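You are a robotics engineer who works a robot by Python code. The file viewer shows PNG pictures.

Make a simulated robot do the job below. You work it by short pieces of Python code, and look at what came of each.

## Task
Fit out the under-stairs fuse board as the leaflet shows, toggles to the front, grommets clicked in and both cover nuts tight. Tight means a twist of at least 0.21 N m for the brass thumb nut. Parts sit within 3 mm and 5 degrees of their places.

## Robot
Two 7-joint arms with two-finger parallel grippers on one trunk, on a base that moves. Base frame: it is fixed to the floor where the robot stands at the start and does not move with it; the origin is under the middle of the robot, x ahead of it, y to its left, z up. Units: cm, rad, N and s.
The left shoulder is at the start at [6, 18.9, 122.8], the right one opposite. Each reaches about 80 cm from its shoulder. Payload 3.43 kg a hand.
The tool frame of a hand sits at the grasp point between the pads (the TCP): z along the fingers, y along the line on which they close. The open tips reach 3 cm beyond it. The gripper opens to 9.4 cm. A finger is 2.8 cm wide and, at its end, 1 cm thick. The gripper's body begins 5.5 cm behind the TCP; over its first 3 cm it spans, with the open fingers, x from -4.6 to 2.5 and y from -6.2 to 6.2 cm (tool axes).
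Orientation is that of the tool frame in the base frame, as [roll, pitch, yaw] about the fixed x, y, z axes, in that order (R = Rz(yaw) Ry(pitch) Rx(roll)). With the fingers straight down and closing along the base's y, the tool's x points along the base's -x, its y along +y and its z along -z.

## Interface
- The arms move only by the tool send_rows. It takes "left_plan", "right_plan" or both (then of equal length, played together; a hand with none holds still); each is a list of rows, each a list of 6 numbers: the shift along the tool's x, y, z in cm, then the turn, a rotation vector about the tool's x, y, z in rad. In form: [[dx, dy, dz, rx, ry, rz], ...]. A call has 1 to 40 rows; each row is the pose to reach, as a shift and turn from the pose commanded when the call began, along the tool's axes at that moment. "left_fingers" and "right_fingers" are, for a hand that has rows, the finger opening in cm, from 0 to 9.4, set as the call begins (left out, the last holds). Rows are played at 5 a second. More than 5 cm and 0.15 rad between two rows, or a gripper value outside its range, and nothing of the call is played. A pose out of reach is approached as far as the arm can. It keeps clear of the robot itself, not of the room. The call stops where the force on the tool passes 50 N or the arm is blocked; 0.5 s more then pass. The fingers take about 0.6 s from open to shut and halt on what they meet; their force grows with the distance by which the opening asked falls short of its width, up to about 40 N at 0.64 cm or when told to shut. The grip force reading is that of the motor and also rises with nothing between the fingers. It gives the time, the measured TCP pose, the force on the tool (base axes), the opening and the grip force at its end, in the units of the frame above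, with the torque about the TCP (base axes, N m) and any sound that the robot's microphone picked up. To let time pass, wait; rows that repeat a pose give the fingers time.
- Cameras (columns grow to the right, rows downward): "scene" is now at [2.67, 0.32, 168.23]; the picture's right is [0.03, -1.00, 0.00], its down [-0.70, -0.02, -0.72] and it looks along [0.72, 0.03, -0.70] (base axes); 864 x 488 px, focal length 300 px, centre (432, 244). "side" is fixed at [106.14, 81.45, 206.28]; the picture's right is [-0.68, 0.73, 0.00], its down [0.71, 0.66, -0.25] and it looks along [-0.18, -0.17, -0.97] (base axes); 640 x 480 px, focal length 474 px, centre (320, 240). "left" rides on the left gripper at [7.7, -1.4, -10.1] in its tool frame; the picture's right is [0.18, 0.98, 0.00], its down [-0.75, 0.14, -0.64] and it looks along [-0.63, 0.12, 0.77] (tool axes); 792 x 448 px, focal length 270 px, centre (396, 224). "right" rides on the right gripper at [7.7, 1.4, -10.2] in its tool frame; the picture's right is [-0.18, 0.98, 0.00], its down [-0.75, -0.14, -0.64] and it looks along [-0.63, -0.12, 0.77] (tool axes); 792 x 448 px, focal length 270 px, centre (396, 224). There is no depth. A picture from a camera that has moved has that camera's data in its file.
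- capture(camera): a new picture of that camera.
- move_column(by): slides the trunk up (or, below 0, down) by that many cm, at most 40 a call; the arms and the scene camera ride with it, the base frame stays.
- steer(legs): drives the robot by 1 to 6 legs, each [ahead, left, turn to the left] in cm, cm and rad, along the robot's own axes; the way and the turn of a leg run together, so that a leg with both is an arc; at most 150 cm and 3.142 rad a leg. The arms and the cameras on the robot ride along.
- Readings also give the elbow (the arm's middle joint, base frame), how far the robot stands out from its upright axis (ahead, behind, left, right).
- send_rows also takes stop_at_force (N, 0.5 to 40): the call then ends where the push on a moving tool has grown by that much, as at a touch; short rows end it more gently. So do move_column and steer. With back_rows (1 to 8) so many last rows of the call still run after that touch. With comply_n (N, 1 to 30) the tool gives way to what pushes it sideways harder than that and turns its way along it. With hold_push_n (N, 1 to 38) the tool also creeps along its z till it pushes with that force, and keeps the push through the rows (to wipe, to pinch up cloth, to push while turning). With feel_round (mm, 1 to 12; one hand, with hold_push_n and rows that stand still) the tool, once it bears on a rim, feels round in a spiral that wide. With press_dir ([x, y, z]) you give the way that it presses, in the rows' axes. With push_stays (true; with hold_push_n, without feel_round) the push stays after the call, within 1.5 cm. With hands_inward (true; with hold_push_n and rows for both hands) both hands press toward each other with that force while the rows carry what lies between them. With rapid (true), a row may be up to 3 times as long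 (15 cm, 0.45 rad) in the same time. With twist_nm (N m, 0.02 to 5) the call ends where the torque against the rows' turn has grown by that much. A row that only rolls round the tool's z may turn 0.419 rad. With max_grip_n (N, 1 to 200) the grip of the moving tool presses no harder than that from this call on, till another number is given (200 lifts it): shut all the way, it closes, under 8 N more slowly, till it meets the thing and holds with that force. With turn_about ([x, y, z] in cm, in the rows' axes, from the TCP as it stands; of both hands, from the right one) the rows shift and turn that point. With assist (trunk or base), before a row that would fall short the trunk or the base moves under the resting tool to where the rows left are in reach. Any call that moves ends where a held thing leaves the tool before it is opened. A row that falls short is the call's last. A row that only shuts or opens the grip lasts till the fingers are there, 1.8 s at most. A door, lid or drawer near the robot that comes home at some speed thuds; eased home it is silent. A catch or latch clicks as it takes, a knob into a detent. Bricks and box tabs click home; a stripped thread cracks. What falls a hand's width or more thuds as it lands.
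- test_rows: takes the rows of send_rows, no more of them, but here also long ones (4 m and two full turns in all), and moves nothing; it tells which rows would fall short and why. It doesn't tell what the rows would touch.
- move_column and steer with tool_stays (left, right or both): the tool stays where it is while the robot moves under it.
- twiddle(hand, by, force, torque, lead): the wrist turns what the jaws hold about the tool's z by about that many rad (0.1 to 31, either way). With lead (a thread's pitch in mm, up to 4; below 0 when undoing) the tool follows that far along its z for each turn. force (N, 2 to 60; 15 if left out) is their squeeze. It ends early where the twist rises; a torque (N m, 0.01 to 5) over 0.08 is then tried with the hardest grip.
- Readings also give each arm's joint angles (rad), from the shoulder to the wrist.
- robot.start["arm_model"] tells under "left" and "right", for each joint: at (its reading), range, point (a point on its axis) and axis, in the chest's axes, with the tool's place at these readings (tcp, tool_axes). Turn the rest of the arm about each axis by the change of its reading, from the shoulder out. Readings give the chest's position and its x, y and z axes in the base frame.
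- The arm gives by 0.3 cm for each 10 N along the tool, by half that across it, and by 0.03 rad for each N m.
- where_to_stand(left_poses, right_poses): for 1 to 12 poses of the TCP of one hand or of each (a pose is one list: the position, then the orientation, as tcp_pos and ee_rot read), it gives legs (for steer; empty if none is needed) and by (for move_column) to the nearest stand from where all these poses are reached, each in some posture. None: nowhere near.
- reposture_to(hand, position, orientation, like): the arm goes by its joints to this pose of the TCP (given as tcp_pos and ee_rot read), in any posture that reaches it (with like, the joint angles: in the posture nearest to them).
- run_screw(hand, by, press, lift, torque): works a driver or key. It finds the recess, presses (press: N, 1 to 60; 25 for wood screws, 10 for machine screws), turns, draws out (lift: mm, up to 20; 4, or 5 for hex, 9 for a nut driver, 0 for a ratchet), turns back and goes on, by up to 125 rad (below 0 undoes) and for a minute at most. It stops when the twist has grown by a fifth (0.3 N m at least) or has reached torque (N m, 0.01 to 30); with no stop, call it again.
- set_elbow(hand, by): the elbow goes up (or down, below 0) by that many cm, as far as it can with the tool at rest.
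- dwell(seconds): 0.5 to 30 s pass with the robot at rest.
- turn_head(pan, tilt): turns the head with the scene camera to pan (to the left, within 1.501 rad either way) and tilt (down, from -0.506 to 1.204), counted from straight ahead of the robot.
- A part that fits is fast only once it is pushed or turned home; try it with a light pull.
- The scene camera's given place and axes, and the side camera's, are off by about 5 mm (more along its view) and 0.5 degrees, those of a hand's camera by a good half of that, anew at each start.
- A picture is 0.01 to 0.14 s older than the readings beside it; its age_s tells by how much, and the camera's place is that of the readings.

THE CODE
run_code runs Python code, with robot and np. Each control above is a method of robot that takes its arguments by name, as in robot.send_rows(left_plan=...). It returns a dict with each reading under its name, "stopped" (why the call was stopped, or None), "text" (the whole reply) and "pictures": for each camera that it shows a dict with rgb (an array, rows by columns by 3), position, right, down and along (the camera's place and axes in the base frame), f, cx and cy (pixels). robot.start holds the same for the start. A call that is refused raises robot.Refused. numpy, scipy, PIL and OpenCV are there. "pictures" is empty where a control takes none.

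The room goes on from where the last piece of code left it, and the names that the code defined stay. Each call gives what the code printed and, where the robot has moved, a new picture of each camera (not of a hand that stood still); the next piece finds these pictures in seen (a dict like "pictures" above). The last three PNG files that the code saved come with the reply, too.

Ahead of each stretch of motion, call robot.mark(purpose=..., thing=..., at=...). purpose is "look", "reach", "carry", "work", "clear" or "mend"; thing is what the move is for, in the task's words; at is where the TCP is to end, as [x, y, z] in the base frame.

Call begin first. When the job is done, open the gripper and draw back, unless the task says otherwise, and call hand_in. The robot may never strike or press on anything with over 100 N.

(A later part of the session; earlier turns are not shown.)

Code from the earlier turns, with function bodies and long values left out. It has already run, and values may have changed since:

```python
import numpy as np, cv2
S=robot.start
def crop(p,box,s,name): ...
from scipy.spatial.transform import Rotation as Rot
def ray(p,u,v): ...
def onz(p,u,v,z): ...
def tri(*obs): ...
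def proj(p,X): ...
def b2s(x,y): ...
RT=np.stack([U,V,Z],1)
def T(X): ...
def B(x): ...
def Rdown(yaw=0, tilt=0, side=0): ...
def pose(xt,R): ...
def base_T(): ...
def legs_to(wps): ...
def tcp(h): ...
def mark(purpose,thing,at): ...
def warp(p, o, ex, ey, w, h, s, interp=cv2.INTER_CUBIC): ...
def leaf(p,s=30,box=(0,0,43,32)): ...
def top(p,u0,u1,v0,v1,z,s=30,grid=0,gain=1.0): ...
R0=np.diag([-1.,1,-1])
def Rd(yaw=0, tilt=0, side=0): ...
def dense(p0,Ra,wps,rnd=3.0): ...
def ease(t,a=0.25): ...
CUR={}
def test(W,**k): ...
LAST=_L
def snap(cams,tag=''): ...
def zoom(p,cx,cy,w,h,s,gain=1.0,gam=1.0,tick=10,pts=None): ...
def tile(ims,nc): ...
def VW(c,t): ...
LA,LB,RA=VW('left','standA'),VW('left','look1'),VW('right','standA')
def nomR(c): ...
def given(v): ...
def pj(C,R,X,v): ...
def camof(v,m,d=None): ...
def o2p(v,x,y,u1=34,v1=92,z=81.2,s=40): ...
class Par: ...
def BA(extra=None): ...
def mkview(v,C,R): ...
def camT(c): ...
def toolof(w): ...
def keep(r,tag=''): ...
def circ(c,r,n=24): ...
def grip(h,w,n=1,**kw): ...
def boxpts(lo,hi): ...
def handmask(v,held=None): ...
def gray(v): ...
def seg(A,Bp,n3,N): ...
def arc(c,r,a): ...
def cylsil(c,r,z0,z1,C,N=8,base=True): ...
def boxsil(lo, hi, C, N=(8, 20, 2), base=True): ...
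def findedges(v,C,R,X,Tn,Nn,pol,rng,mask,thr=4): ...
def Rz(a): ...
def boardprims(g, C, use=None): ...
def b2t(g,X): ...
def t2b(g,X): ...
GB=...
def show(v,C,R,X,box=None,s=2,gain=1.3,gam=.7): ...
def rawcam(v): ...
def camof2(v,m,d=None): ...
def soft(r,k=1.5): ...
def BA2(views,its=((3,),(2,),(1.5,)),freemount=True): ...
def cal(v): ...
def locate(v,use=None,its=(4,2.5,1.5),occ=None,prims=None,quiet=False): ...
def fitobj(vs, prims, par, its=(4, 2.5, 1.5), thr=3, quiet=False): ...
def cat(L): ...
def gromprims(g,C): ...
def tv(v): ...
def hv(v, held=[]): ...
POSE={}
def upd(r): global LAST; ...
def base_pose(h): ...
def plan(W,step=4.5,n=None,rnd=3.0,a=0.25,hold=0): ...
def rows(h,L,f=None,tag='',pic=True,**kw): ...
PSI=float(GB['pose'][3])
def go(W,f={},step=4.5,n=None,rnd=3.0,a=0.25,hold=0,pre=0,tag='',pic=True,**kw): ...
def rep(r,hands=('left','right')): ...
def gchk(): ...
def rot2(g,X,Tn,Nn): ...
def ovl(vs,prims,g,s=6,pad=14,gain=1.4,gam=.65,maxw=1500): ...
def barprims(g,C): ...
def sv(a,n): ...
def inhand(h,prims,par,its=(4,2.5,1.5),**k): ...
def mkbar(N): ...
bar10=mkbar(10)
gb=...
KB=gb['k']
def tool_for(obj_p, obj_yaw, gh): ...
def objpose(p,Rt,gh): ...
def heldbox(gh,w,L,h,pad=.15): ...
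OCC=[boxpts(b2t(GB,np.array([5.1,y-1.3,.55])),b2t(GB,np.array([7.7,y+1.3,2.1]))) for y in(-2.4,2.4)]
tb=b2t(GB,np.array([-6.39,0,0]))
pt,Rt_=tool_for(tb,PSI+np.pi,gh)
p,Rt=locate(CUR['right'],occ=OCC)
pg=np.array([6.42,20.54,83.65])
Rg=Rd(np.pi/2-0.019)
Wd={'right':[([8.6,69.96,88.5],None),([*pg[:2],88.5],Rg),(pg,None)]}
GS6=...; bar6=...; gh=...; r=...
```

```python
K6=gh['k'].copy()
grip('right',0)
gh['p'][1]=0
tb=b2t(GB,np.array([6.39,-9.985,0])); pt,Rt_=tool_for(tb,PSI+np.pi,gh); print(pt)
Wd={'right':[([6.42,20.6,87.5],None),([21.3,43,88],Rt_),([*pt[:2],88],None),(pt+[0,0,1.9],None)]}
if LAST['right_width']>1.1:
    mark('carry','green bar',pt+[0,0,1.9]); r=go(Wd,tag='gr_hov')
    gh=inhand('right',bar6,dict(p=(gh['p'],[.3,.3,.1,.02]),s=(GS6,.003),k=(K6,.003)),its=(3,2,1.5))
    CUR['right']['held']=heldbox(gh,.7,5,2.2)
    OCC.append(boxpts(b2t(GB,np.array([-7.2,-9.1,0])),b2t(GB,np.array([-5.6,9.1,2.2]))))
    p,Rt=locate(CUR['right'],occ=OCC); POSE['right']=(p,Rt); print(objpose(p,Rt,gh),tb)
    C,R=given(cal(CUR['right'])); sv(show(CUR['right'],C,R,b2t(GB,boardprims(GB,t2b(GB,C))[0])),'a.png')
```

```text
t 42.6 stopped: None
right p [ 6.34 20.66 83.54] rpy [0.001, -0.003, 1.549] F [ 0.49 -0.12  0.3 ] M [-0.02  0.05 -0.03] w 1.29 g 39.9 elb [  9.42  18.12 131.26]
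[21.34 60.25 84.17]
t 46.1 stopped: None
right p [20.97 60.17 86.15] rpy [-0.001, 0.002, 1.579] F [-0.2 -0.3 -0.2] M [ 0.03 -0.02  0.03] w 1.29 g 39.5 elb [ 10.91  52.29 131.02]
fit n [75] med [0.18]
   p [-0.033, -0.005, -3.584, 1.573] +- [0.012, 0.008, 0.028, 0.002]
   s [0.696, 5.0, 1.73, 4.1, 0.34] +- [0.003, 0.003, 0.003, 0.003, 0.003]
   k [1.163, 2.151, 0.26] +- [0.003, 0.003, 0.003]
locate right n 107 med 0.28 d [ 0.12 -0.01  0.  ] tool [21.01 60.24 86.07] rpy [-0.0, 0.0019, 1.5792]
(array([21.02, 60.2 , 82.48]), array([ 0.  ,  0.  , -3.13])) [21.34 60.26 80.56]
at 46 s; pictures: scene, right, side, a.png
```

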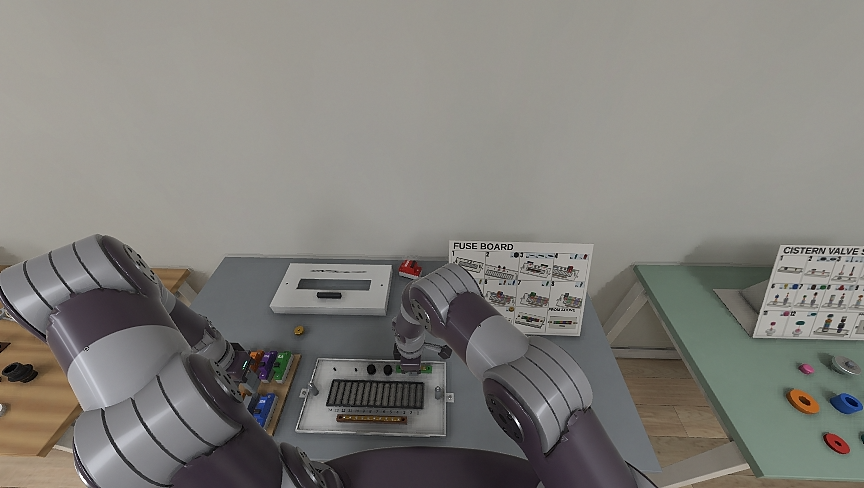

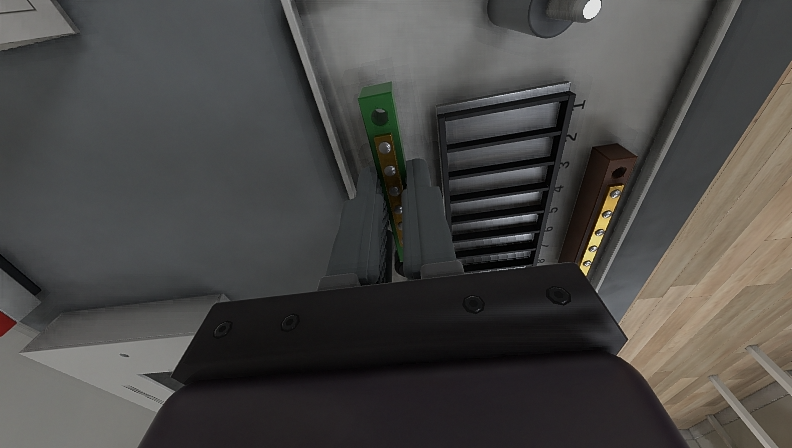

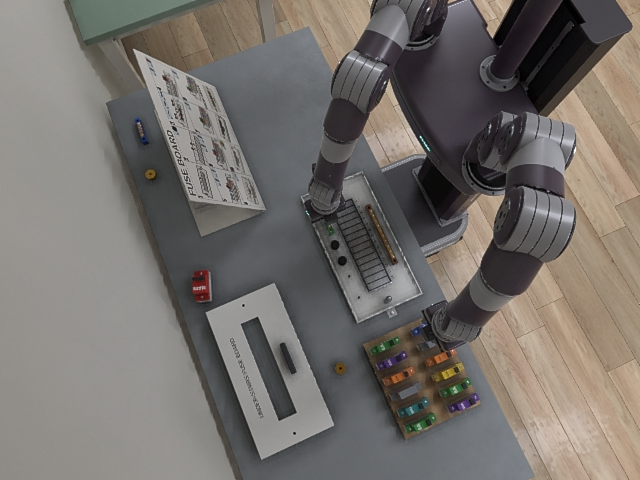

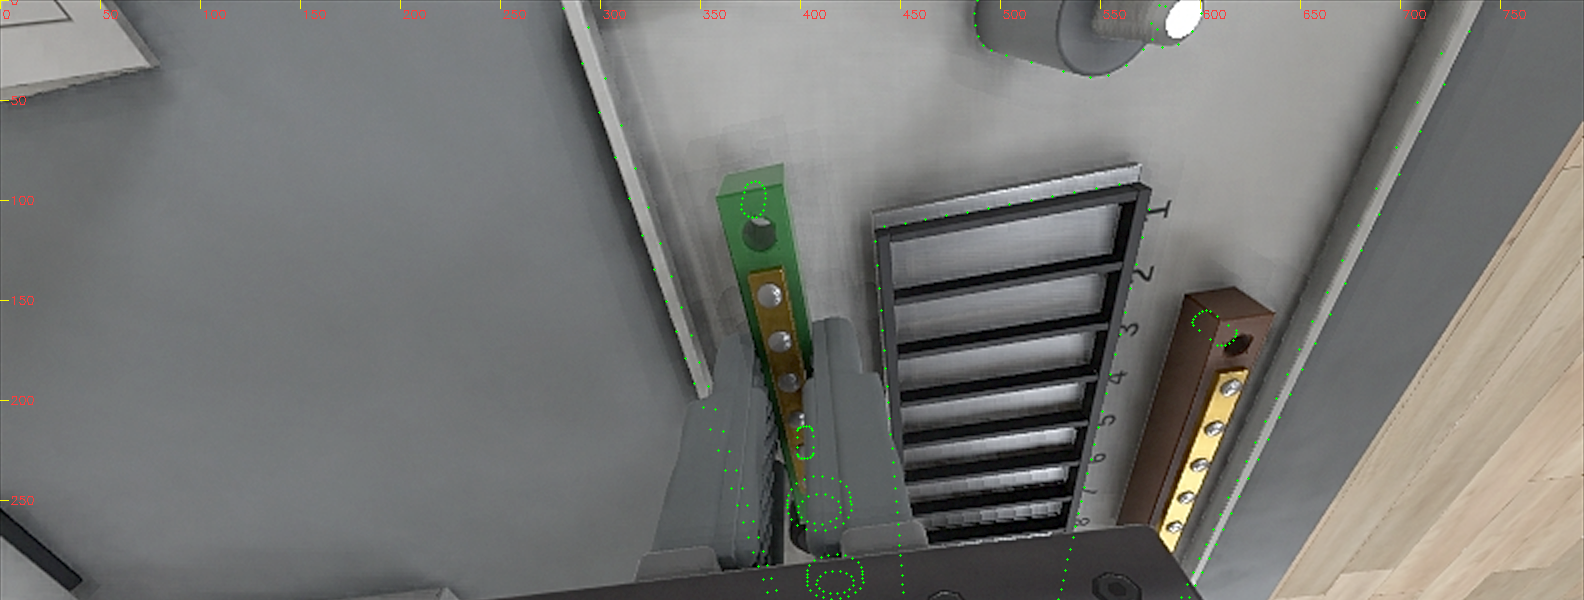

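```python
def rackprims(g,C,kmin=0):
    xo,xi,yo,t,hr,zf,pitch,y0,x0=g['rk']; Ls=[]
    for s in(-1,1):
        z=zf if s*(C[0]-x0)>xo else hr
        if z==hr: Ls.append((seg([x0+s*xo,y0-yo,hr],[x0+s*xo,y0+yo,hr],[s,0,0],30),1))
        else: Ls.append((seg([x0+s*xo,y0-yo,0],[x0+s*xo,y0+yo,0],[s,0,0],30),1))
        z=zf if s*(C[1]-y0)>yo else hr
        Ls.append((seg([x0-xo,y0+s*yo,z],[x0+xo,y0+s*yo,z],[0,s,0],8),1))
    for k in range(15):
        y=y0+(k-7)*pitch; s=1 if y>C[1] else -1
        if (k==0 and s<0) or (k==14 and s>0): s=-s; z=zf
        else: z=hr
        Ls.append((seg([x0-2.2,y+s*t,z],[x0+2.2,y+s*t,z],[0,s,0],5),1))
    return cat(Ls)
def bv(v,occ=OCC):
    C,R=given(cal(v)); return (v,t2b(GB,C),Rz(GB['pose'][3]).T@R,handmask(v))
vv=[VW('left','g_hov'),VW('left','g_in'),VW('right','g_hov'),VW('right','g1_hov'),VW('right','g1_in'),VW('right','br_hov'),VW('right','gr_hov'),VW('left','g1_hov'),RA]
for v in vv: locate(v,use=('rim','pin','col','post','stud'),occ=OCC if v['time']>20 else None)
grk=fitobj([bv(v) for v in vv],rackprims,dict(rk=([3.35,3.05,12.7,.12,1.15,.3,1.8,0,0],[.1,.1,.2,.1,.1,.2,.01,.1,.1])),its=(3,2,1.5))
sv(tile([show(*bv(v)[:3],rackprims(grk,bv(v)[1])[0],(396,120,792,240)) for v in (vv[3],vv[5],vv[6])],1),'a.png')
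```

```text
Traceback (most recent call last):
  File "code36", line 19, in <module>
    for v in vv: locate(v,use=('rim','pin','col','post','stud'),occ=OCC if v['time']>20 else None)
                                                                           ^^^^^^^^^^^^
TypeError: '>' not supported between instances of 'NoneType' and 'int'
at 46 s; pictures: none, as the robot has not moved
```

```python
for v in vv: locate(v,use=('rim','pin','col','post','stud'),occ=(OCC if v['tag']=='gr_hov' else OCC[:2]) if v['tag'] in('g1_hov','g1_in','br_hov','gr_hov') else None)
grk=fitobj([bv(v) for v in vv],rackprims,dict(rk=([3.35,3.05,12.7,.12,1.15,.3,1.8,0,0],[.1,.1,.2,.1,.1,.2,.01,.1,.1])),its=(3,2,1.5))
sv(tile([show(*bv(v)[:3],rackprims(grk,bv(v)[1])[0],(396,120,792,240)) for v in (vv[3],vv[5],vv[6])],1),'a.png')
```

```text
locate left n 237 med 0.14 d [ 0.03 -0.03 -0.01] tool [21.43 72.7  86.27] rpy [0.0033, 0.0009, 0.0068]
locate left n 208 med 0.13 d [-0.    0.    0.02] tool [21.33 72.65 84.36] rpy [-0.0037, -0.0033, -0.0029]
locate right n 191 med 0.15 d [ 0.07 -0.01  0.04] tool [21.32 52.16 89.57] rpy [-0.0002, -0.0016, -0.0037]
locate right n 189 med 0.15 d [-0.03  0.03 -0.03] tool [21.47 68.02 86.02] rpy [-0.0015, 0.0005, 0.0034]
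locate right n 161 med 0.18 d [ 0.08 -0.03  0.02] tool [21.28 67.86 84.3 ] rpy [-0.0017, 0.0023, 0.0034]
locate right n 103 med 0.18 d [ 0.12  0.02 -0.01] tool [ 8.48 70.24 85.78] rpy [0.0013, -0.0014, 1.5736]
locate right n 74 med 0.21 d [ 0.12 -0.01 -0.  ] tool [21.01 60.24 86.07] rpy [0.0001, 0.0013, 1.5785]
locate left n 216 med 0.21 d [-0.04 -0.07 -0.05] tool [10.66 97.87 98.31] rpy [0.0029, -0.003, 0.0038]
locate right n 268 med 0.14 d [-0.02  0.01 -0.04] tool [ 12.89  37.27 105.33] rpy [0.0013, 0.0003, 0.0044]
fit n [84, 86, 29, 89, 93, 68, 42, 52, 52] med [0.1, 0.09, 0.1, 0.14, 0.11, 0.08, 0.13, 0.32, 0.17]
   rk [3.334, 3.05, 12.705, 0.116, 1.013, 0.389, 1.798, 0.002, 0.065] +- [0.004, 0.1, 0.007, 0.003, 0.007, 0.011, 0.001, 0.002, 0.004]
at 46 s; pictures: a.png
```

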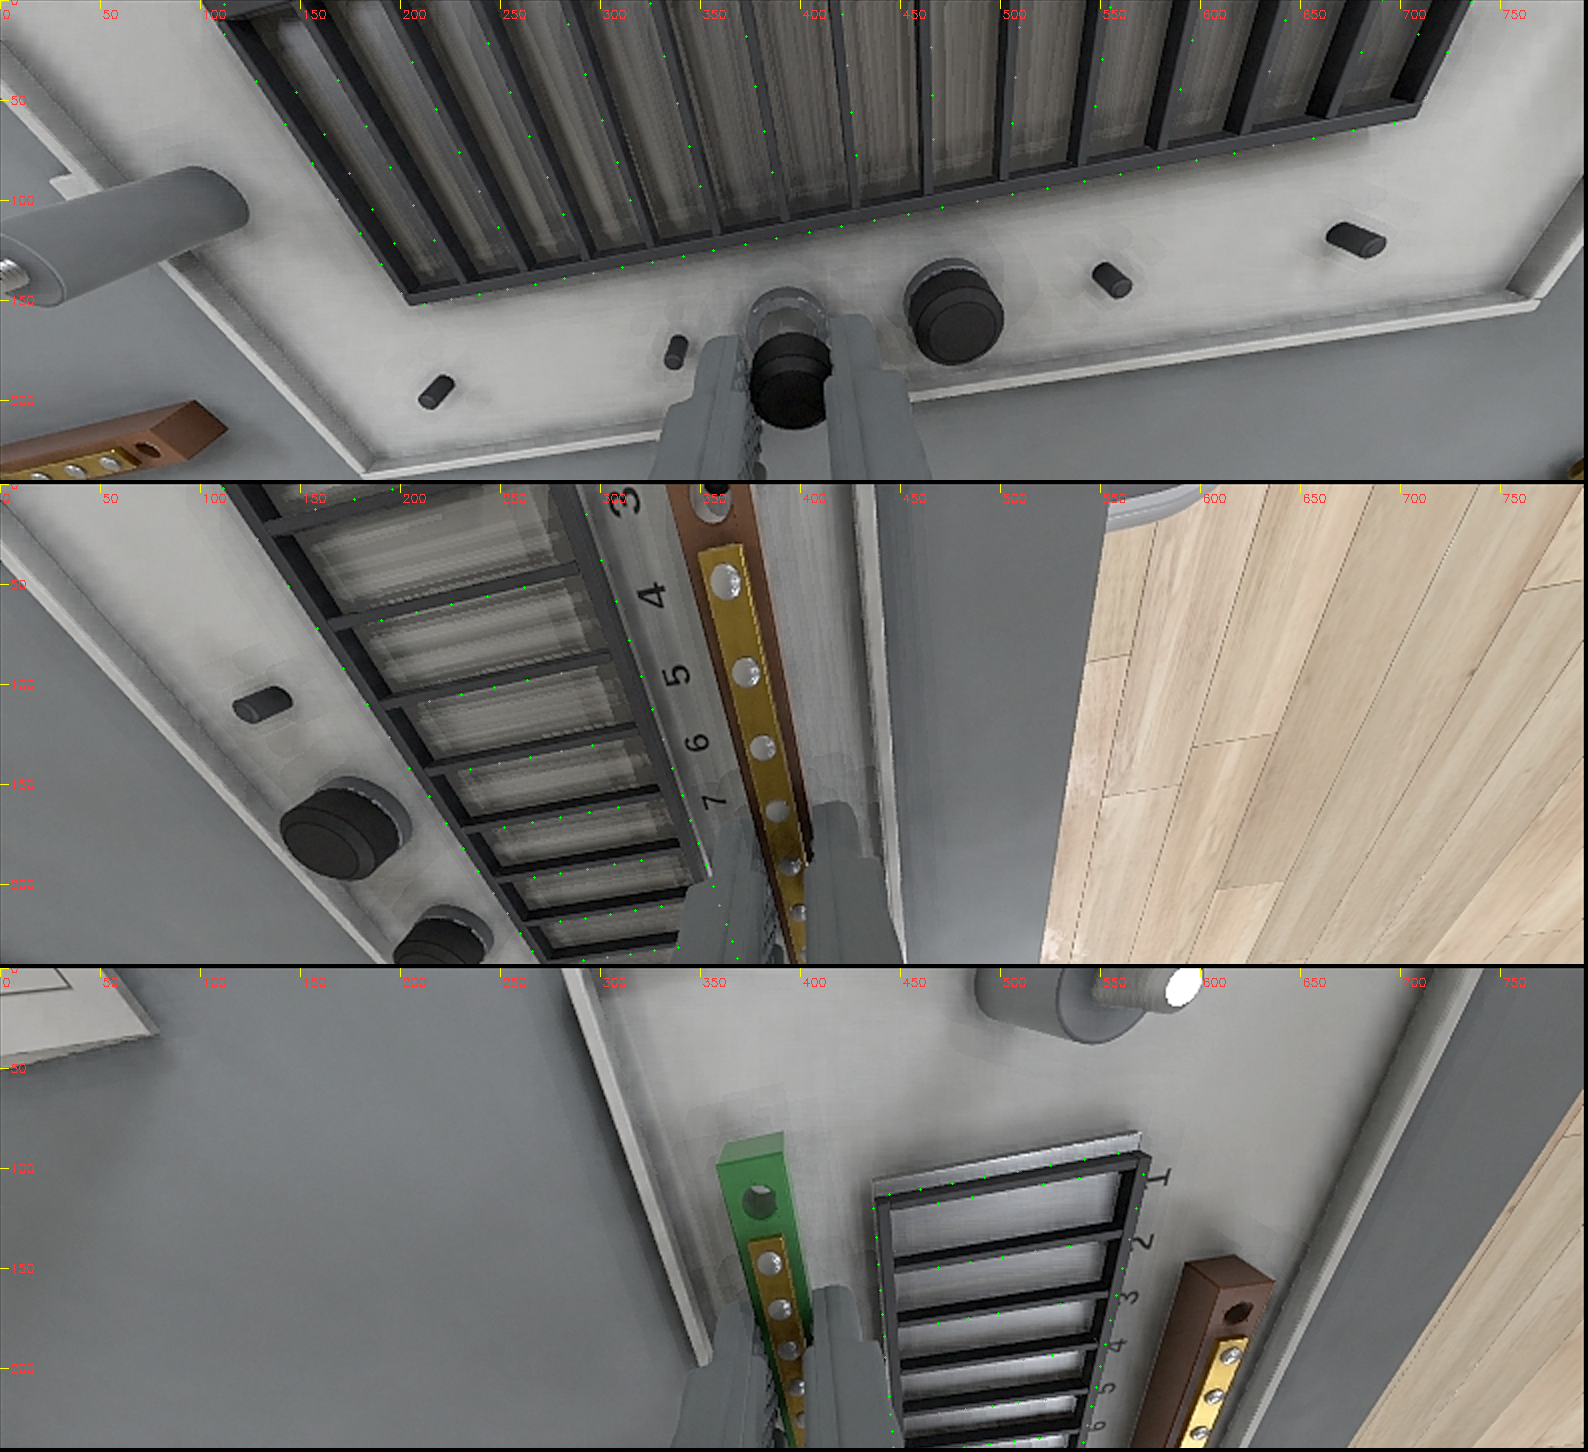

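```python
p,Rt=toolof(cal(CUR['right'])); POSE['right']=(p,Rt)
pt,Rt_=tool_for(tb,PSI+np.pi,gh)
mark('work','green bar',pt)
r=rows('right',[(pt+[0,0,z],Rt_) for z in(1.7,1.4,1.1,.75,.35,0,-.25,-.5)],stop_at_force=8,tag='gr_in')
gh=inhand('right',bar6,dict(p=(gh['p'],[.3,.3,.1,.02]),s=(GS6,.003),k=(K6,.003)),its=(2,1.5))
CUR['right']['held']=heldbox(gh,.7,5,2.2)
p,Rt=locate(CUR['right'],occ=OCC); POSE['right']=(p,Rt); print(objpose(p,Rt,gh),tb)
```

```text
t 48.3 stopped: stopped in row 8 (right hand): the force on the tool changed by as much as was asked; the commanded pose now lies on the row's line, as far along as the tool got
right p [21.34 60.16 84.19] rpy [0.001, -0.002, 1.572] F [-0.8   3.36  0.6 ] M [0.02 0.02 0.05] w 1.29 g 40.0 elb [ 11.4   52.35 129.16]
fit n [80] med [0.19]
   p [-0.047, -0.003, -3.56, 1.57] +- [0.011, 0.007, 0.027, 0.002]
   s [0.695, 5.0, 1.73, 4.099, 0.341] +- [0.003, 0.003, 0.003, 0.003, 0.003]
   k [1.163, 2.151, 0.26] +- [0.003, 0.003, 0.003]
locate right n 95 med 0.36 d [ 0.17 -0.03 -0.02] tool [21.4  60.22 84.18] rpy [0.0015, -0.0019, 1.5726]
(array([21.4 , 60.18, 80.62]), array([-0.  , -0.  , -3.14])) [21.34 60.26 80.56]
at 48 s; pictures: scene, right, side
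```

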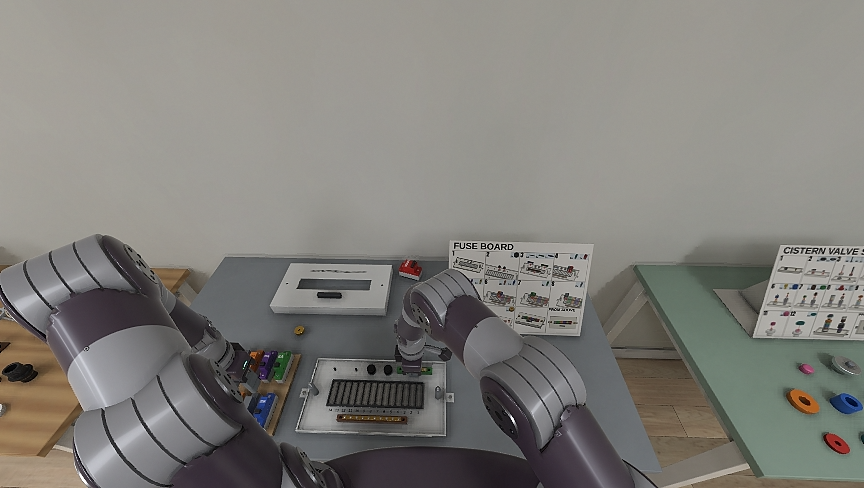

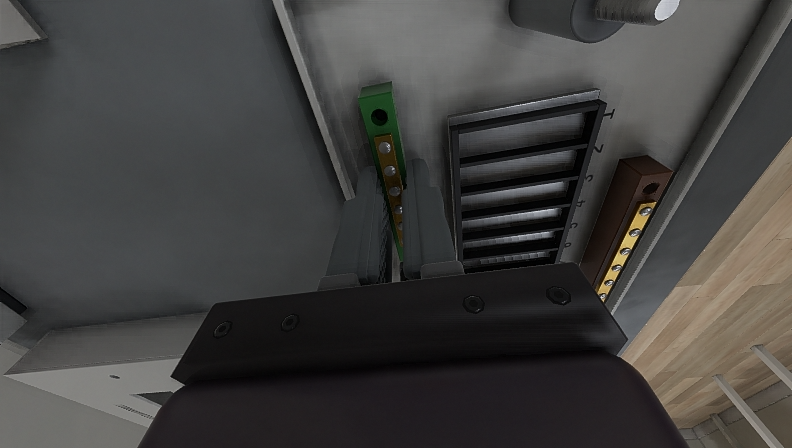

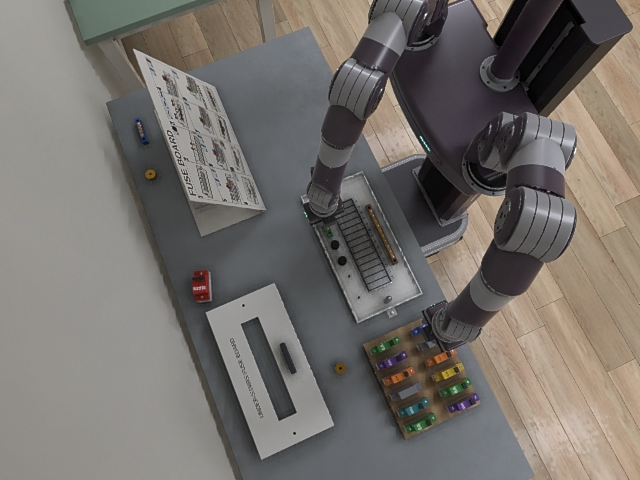

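```python
snap(['scene','side'],'pre_blue')
AM=S['arm_model']
def fk(h,q=None,chest=None):
    m=AM[h]; q=LAST[h+'_joint angles'] if q is None else q
    pts=np.array(m['point']+[m['tcp']],float); ax=np.array(m['axis'],float); Rt=np.array(m['tool_axes']).T
    for i in range(7):
        Q=Rot.from_rotvec(ax[i]/np.linalg.norm(ax[i])*(q[i]-m['at'][i])).as_matrix()
        pts[i+1:]=(pts[i+1:]-pts[i])@Q.T+pts[i]; ax[i+1:]=ax[i+1:]@Q.T; Rt=Q@Rt
    A=np.array(LAST['chest axes']); return T(np.array(LAST['chest position'])+pts@A),ax@A@RT
J,ax=fk('right'); print(J,LAST['right_joint angles'])
sdv=CUR['side']; scv=CUR['scene']
ims=[]
for h in('right','left'):
    J,ax=fk(h); pts=[]
    for t in np.linspace(0,1,8):
        X=J[5]*(1-t)+J[4]*t; n=np.cross(J[4]-J[5],X-T(sdv['position'])); n/=np.linalg.norm(n)
        pts+=[X+n*r for r in(-4,-3,0,3,4)]
    q=proj(sdv,B(np.array(pts))); ims.append(zoom(sdv,*q.mean(0),130,130,6,1.3,.8,tick=20,pts=q))
sv(tile(ims,2),'a.png')
sv(tile([zoom(VW('scene','look1'),635,330,130,130,6,1.3,.8,tick=20),zoom(VW('scene','g1_hov') if 0 else scv,415,268,60,60,13,1.3,.8),zoom(sdv,200,285,60,60,13,1.3,.8),zoom(sdv,150,150,130,130,6,1.3,.8,tick=20)],2),'b.png')
```

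```text
[[-12.35  34.33 113.49]
 [-12.35  34.35 123.49]
 [ -1.36  42.83 131.2 ]
 [ 11.41  52.65 129.14]
 [ 16.32  56.42 122.15]
 [ 21.23  60.16 104.82]
 [ 21.23  60.18  97.82]
 [ 21.22  60.24  84.32]] [-0.651, 1.063, 0.419, 1.316, 0.014, 0.34, -0.93]
at 48 s; pictures: a.png, b.png
```

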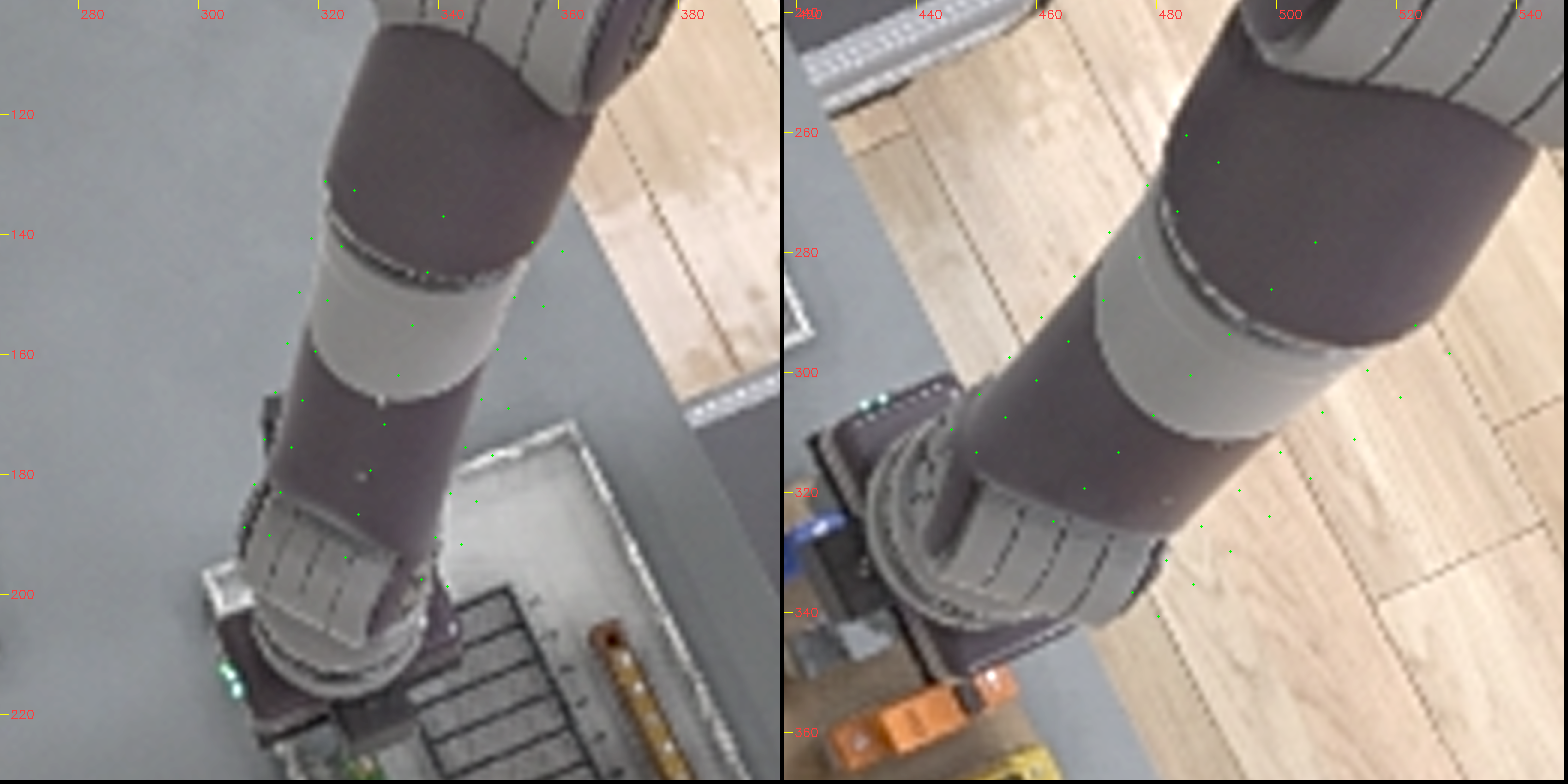

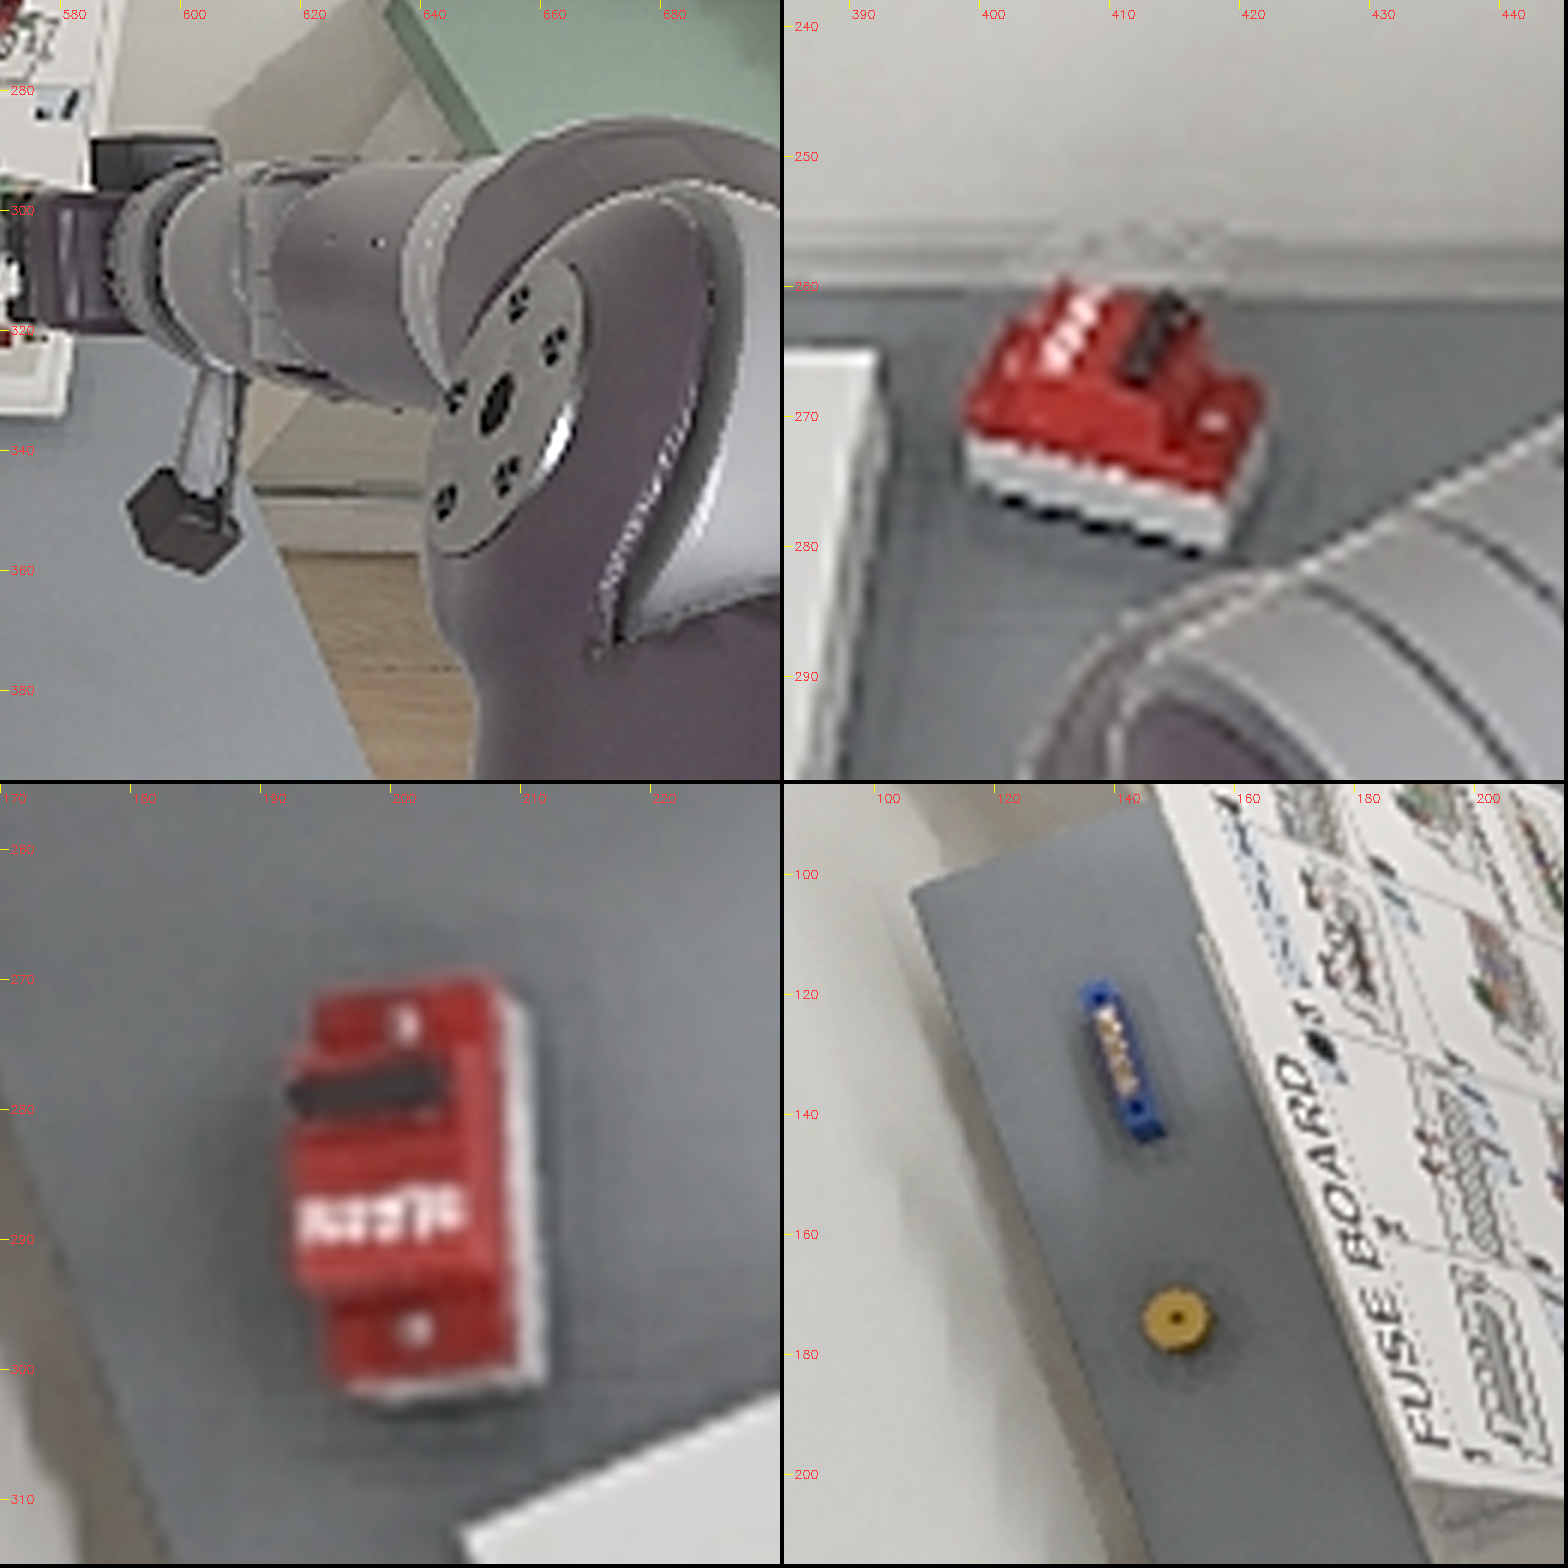

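```python
SO=np.array([.4,.75,0])
a=T(onz(sdv,137.5,120.7,81.7))+SO;b=T(onz(sdv,143.8,139,81.7))+SO; PBL=(a+b)/2; YBL=np.arctan2(-(b-a)[0],(b-a)[1]); print('blue',PBL,np.linalg.norm(a-b),YBL)
x,e=tri((sdv,201.2,273.5),(scv,418,270.3));print('main screw',T(x),e)
x,e=tri((sdv,198,278.3),(scv,413.3,264));print('main toggle',T(x),e)
a=T(onz(sdv,201.2,273.5,84.3))+SO;b=T(onz(sdv,202,297,84.3))+SO; PM=(a+b)/2; YM=np.arctan2(-(b-a)[0],(b-a)[1]); print('main',PM,np.linalg.norm(a-b),YM)
print('nut1',T(onz(sdv,150.5,174,81.0))+SO)
print('wall',T(onz(VW('scene','look1'),630,357,0)),'back edge',T(onz(sdv,106,102.5,80))+SO)
RL=cal(VW('right','look1'))
print('leaflet top R',T(tri((RL,349,287),(sdv,133.5,49))[0]),'top L',T(tri((cal(LA),77,446),(sdv,189.5,201))[0]))
# column as the right hand camera saw it
w=cal(VW('right','gr_at'))
for z in (25,28,31): print(z,T(onz(w,548,102,z))[:2]-base_T()[:2],T(onz(w,537,193,z))[:2]-base_T()[:2])
bt=base_T(); print(bt)
def rel(x,stand): return np.array([x[0]-stand[0]+bt[0],x[1]-stand[1]+bt[1],x[2]])
SC=(5.0,35.5)
for z,tl in((114.5,0),(114.5,.2),(114.5,.35)):
    Wd={'right':[([21.4,60.2,92],None),(rel([56,14.8,z],SC),Rot.from_euler('y',-tl).as_matrix()@Rd(np.pi/2+YBL))],'left':[(rel([57.5,64.7,100],SC),Rd(YM))]}
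    r=robot.test_rows(**plan(Wd)); print(z,tl,r['text'])
```

```text
blue [59.02 14.33 81.7 ] 6.2580310054991495 -0.02085625412028489
main screw [56.18 61.29 85.35] [0.18, 0.18]
main toggle [56.87 62.9  87.99] [0.26, 0.26]
main [57.78 64.53 84.3 ] 6.171107468487401 -0.3123890321184968
nut1 [60.84 28.11 81.  ]
wall [ 67.67 -57.9    0.  ] back edge [66.    0.66 80.  ]
leaflet top R [ 49.26   8.94 106.47] top L [ 49.83  50.61 106.42]
25 [ -8.57 -13.72] [-9.29 12.98]
28 [ -7.18 -14.88] [-7.87 10.65]
31 [ -5.79 -16.04] [-6.45  8.31]
[-18.46  52.85   0.01]
114.5 0 every row is in reach
114.5 0.2 every row is in reach
114.5 0.35 every row is in reach
at 48 s; pictures: scene, side
```

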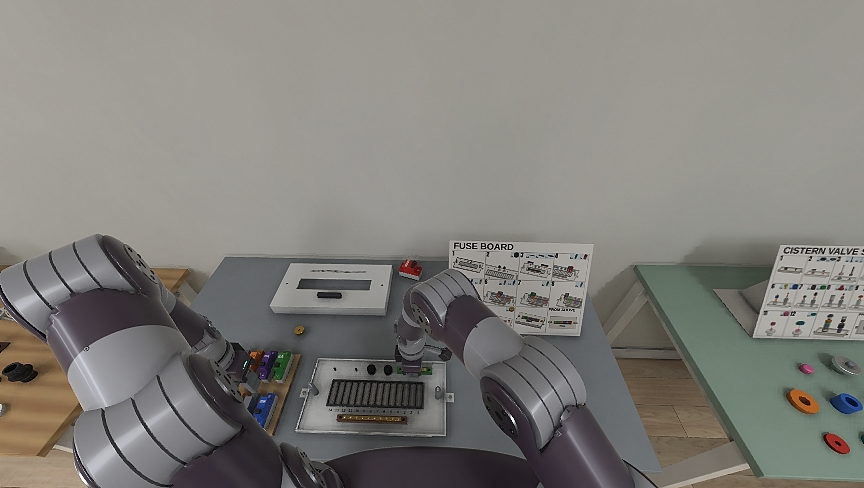

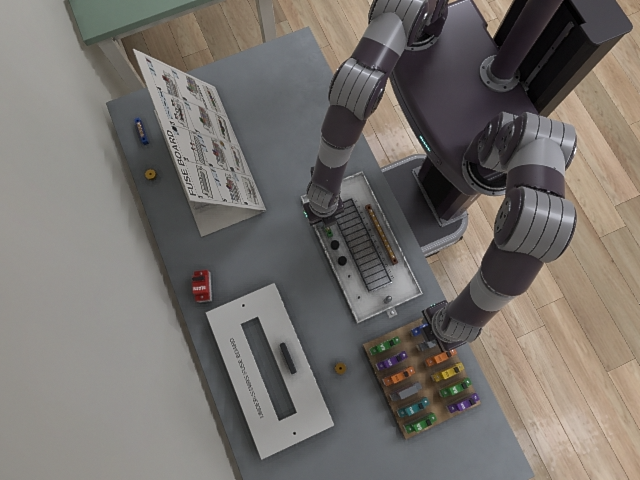

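```python
ch=T(LAST['chest position']); print(ch)
pts=[[ch[0]+13.2-SO[0],ch[1]+y-SO[1],z] for z in(113,108,103,98,93) for y in np.arange(-10,11,2.)]
sv(zoom(sdv,440,130,200,220,6,1.5,.6,tick=20,pts=proj(sdv,B(np.array(pts)))),'a.png')
for t_ in('gr_at','br_at'):
    w=cal(VW('right',t_)); pts=[[bt[0]-10.5,bt[1]+y,z] for z in range(25,110,5) for y in (-11,11)]
    q=proj(w,B(np.array(pts))); print(t_,[(p_[2],np.round(x).tolist()) for p_,x in zip(pts,q) if 740<x[0]<850])
    sv(zoom(w,640,224,304,448,3,1.5,.6,tick=50,pts=[x for x in q if abs(x).max()<2000]),'b.png' if t_=='gr_at' else 'c.png')
```

```text
[-18.28  53.22 123.41]
gr_at [(75, [771.0, 270.0]), (80, [830.0, 314.0]), (90, [781.0, 499.0]), (95, [836.0, 571.0])]
br_at [(50, [766.0, 55.0]), (55, [808.0, 62.0]), (65, [760.0, 244.0]), (70, [798.0, 271.0]), (75, [846.0, 303.0])]
at 48 s; pictures: a.png, b.png, c.png
```

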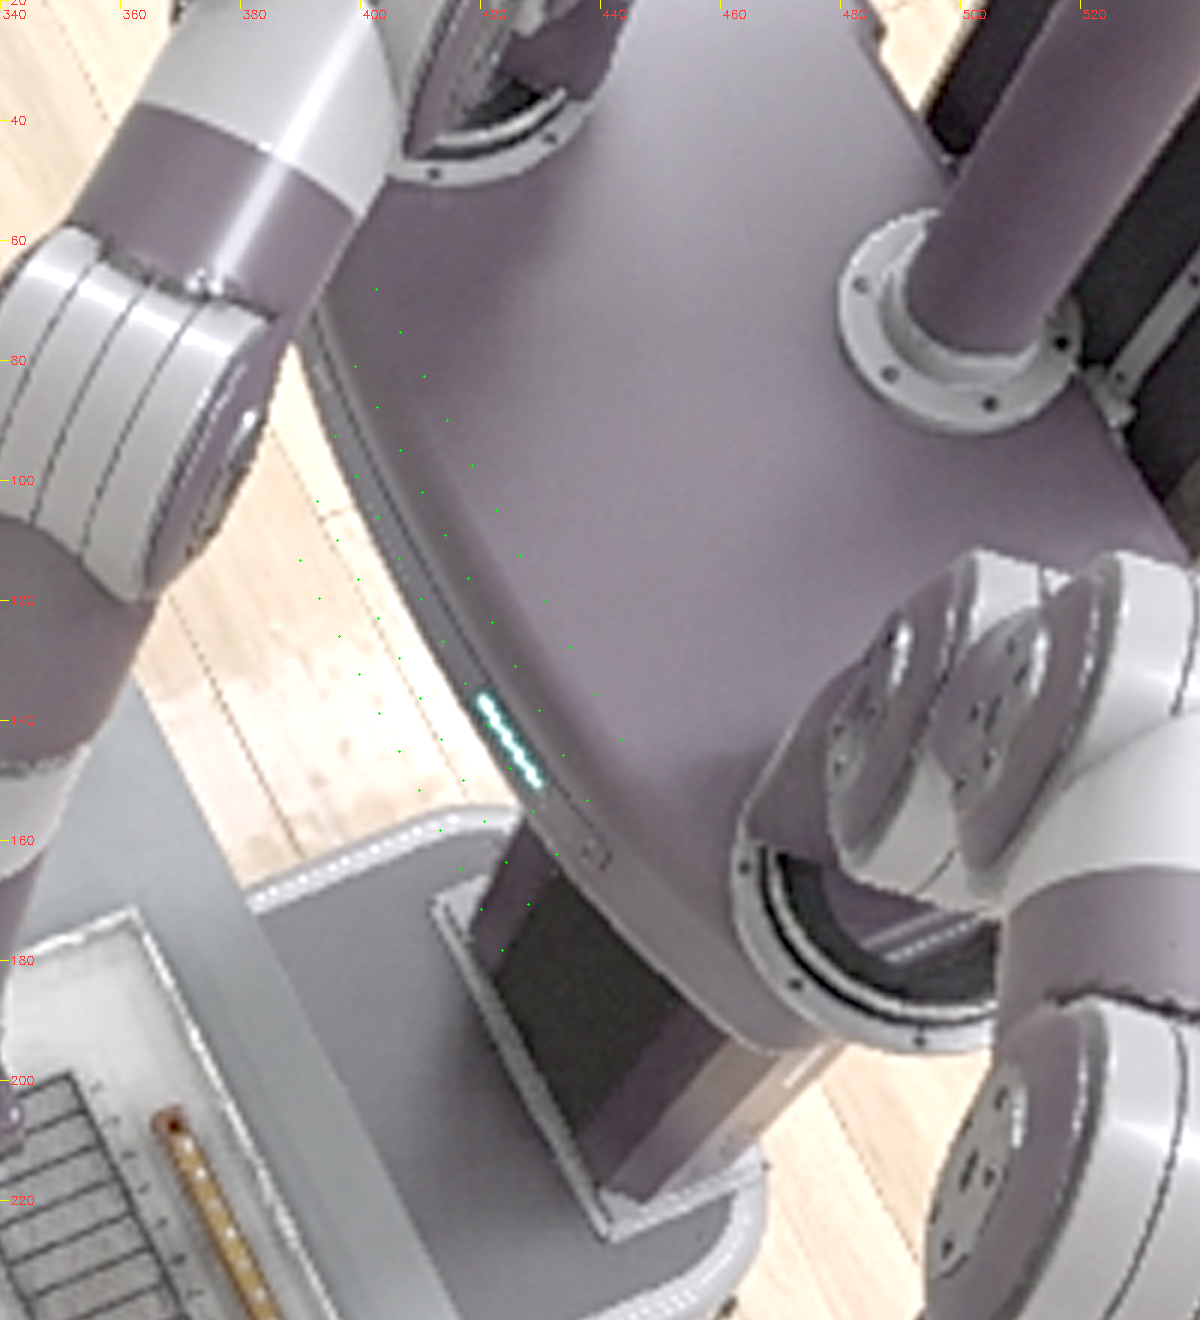

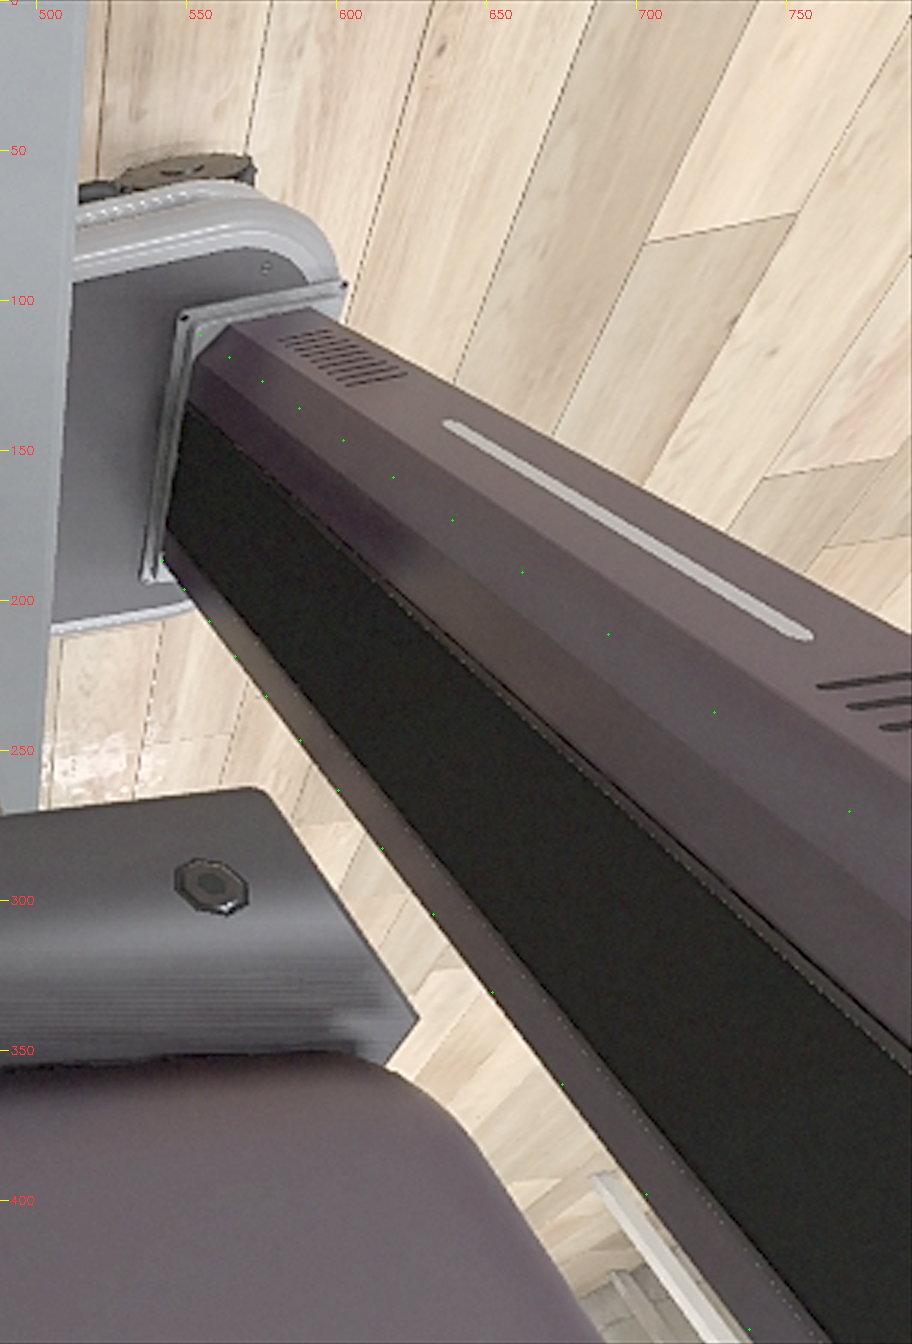

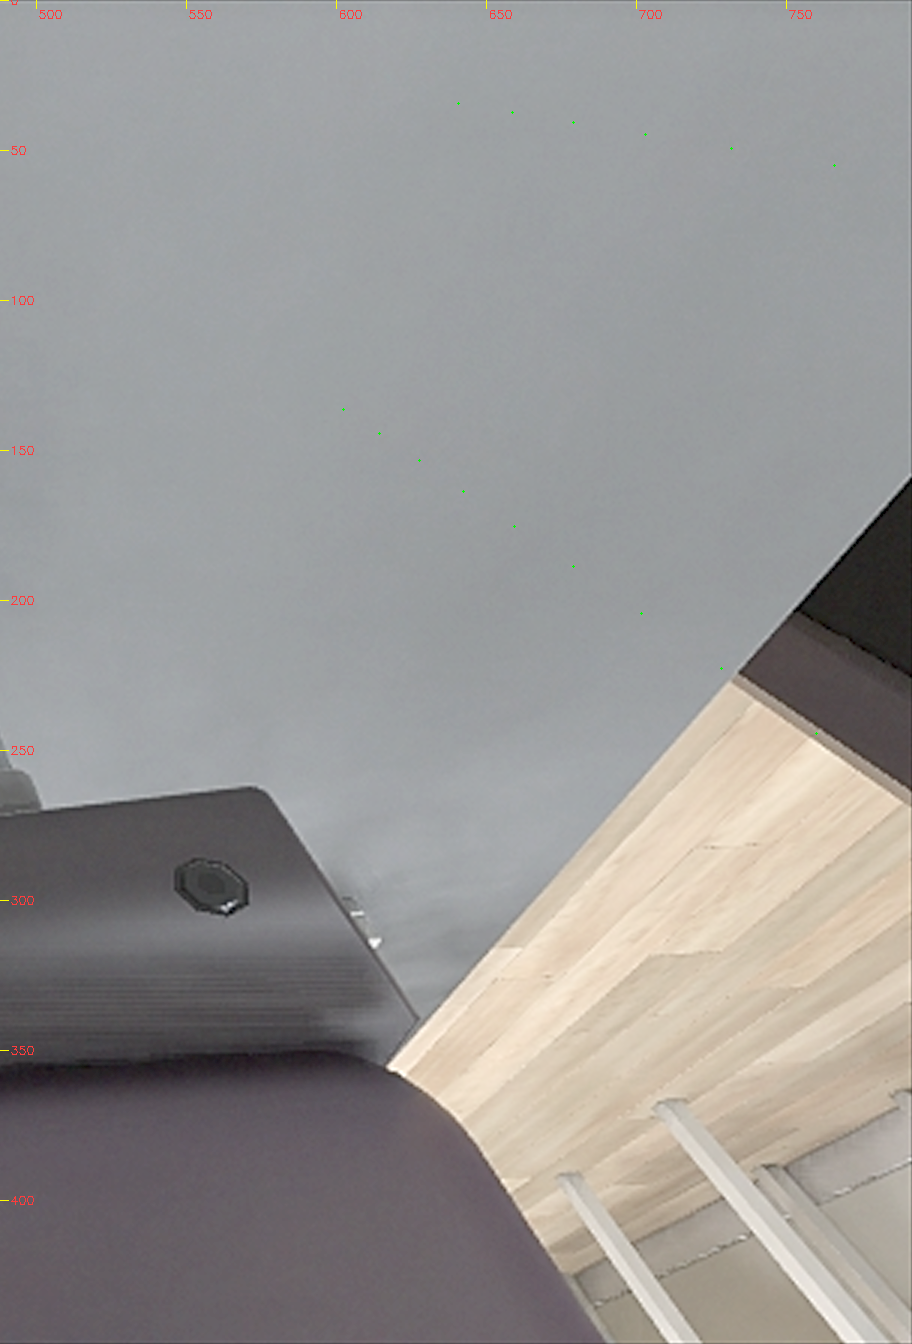

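```python
SC=(4.5,37.0)
mark('clear','green bar',tcp('right')[0]); grip('right',2.7)
Wd={'right':[([21.4,60.2,91],None),(rel([57.5,14.4,113],SC),Rd(np.pi/2+YBL))],'left':[(rel([57.3,64.6,99],SC),Rd(YM))]}
r=robot.test_rows(**plan(Wd)); print(r['text'])
if r['text'].startswith('every'):
    mark('reach','blue bar',[57.5,14.4,113]); r=go(Wd,{'left':7.0,'right':3.4},tag='pre_drive')
    if r['stopped'] is None and tcp('right')[0][2]>112:
        L=legs_to([(*SC,0)]); print(L)
        r=upd(robot.steer(legs=L)); rep(r); print(base_T()); snap(['left','right'],'standC')
```

```text
t 48.8 stopped: None
right p [21.46 60.   84.19] rpy [0.004, -0.005, 1.571] F [-0.34 -1.24 -0.3 ] M [ 0.03  0.   -0.01] w 2.69 g 0.1 elb [ 11.64  52.52 129.37]
every row is in reach
t 52.2 stopped: None
right p [ 34.46  30.43 113.35] rpy [-0.011, 0.001, 1.548] F [ 0.68  0.19 -0.3 ] M [-0.01  0.02  0.01] w 3.37 g 0.1 elb [  9.86  32.37 146.38]
left p [34.47 80.38 99.12] rpy [0.003, 0.003, -0.306] F [0.59 0.15 0.6 ] M [ 0.01 -0.01 -0.02] w 7.02 g 0.1 elb [ 14.82  76.74 138.02]
[[22.91332823167576, -15.921461727318958, -0.006796326794896612]]
t 54.6 stopped: None
left p [57.62 64.36 99.06] rpy [-0.003, 0.005, -0.309] F [ 0.56 -1.28 -0.4 ] M [0.05 0.01 0.  ] w 7.02 g 0.0 elb [ 37.5   60.48 138.3 ]
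right p [ 57.4   14.29 113.3 ] rpy [-0.01, -0.001, 1.546] F [-0.23  0.77 -0.3 ] M [ 0.01  0.01 -0.05] w 3.37 g 0.1 elb [ 32.29  16.48 146.02]
[ 4.36 36.49  0.01]
at 55 s; pictures: scene, right, left, side
```

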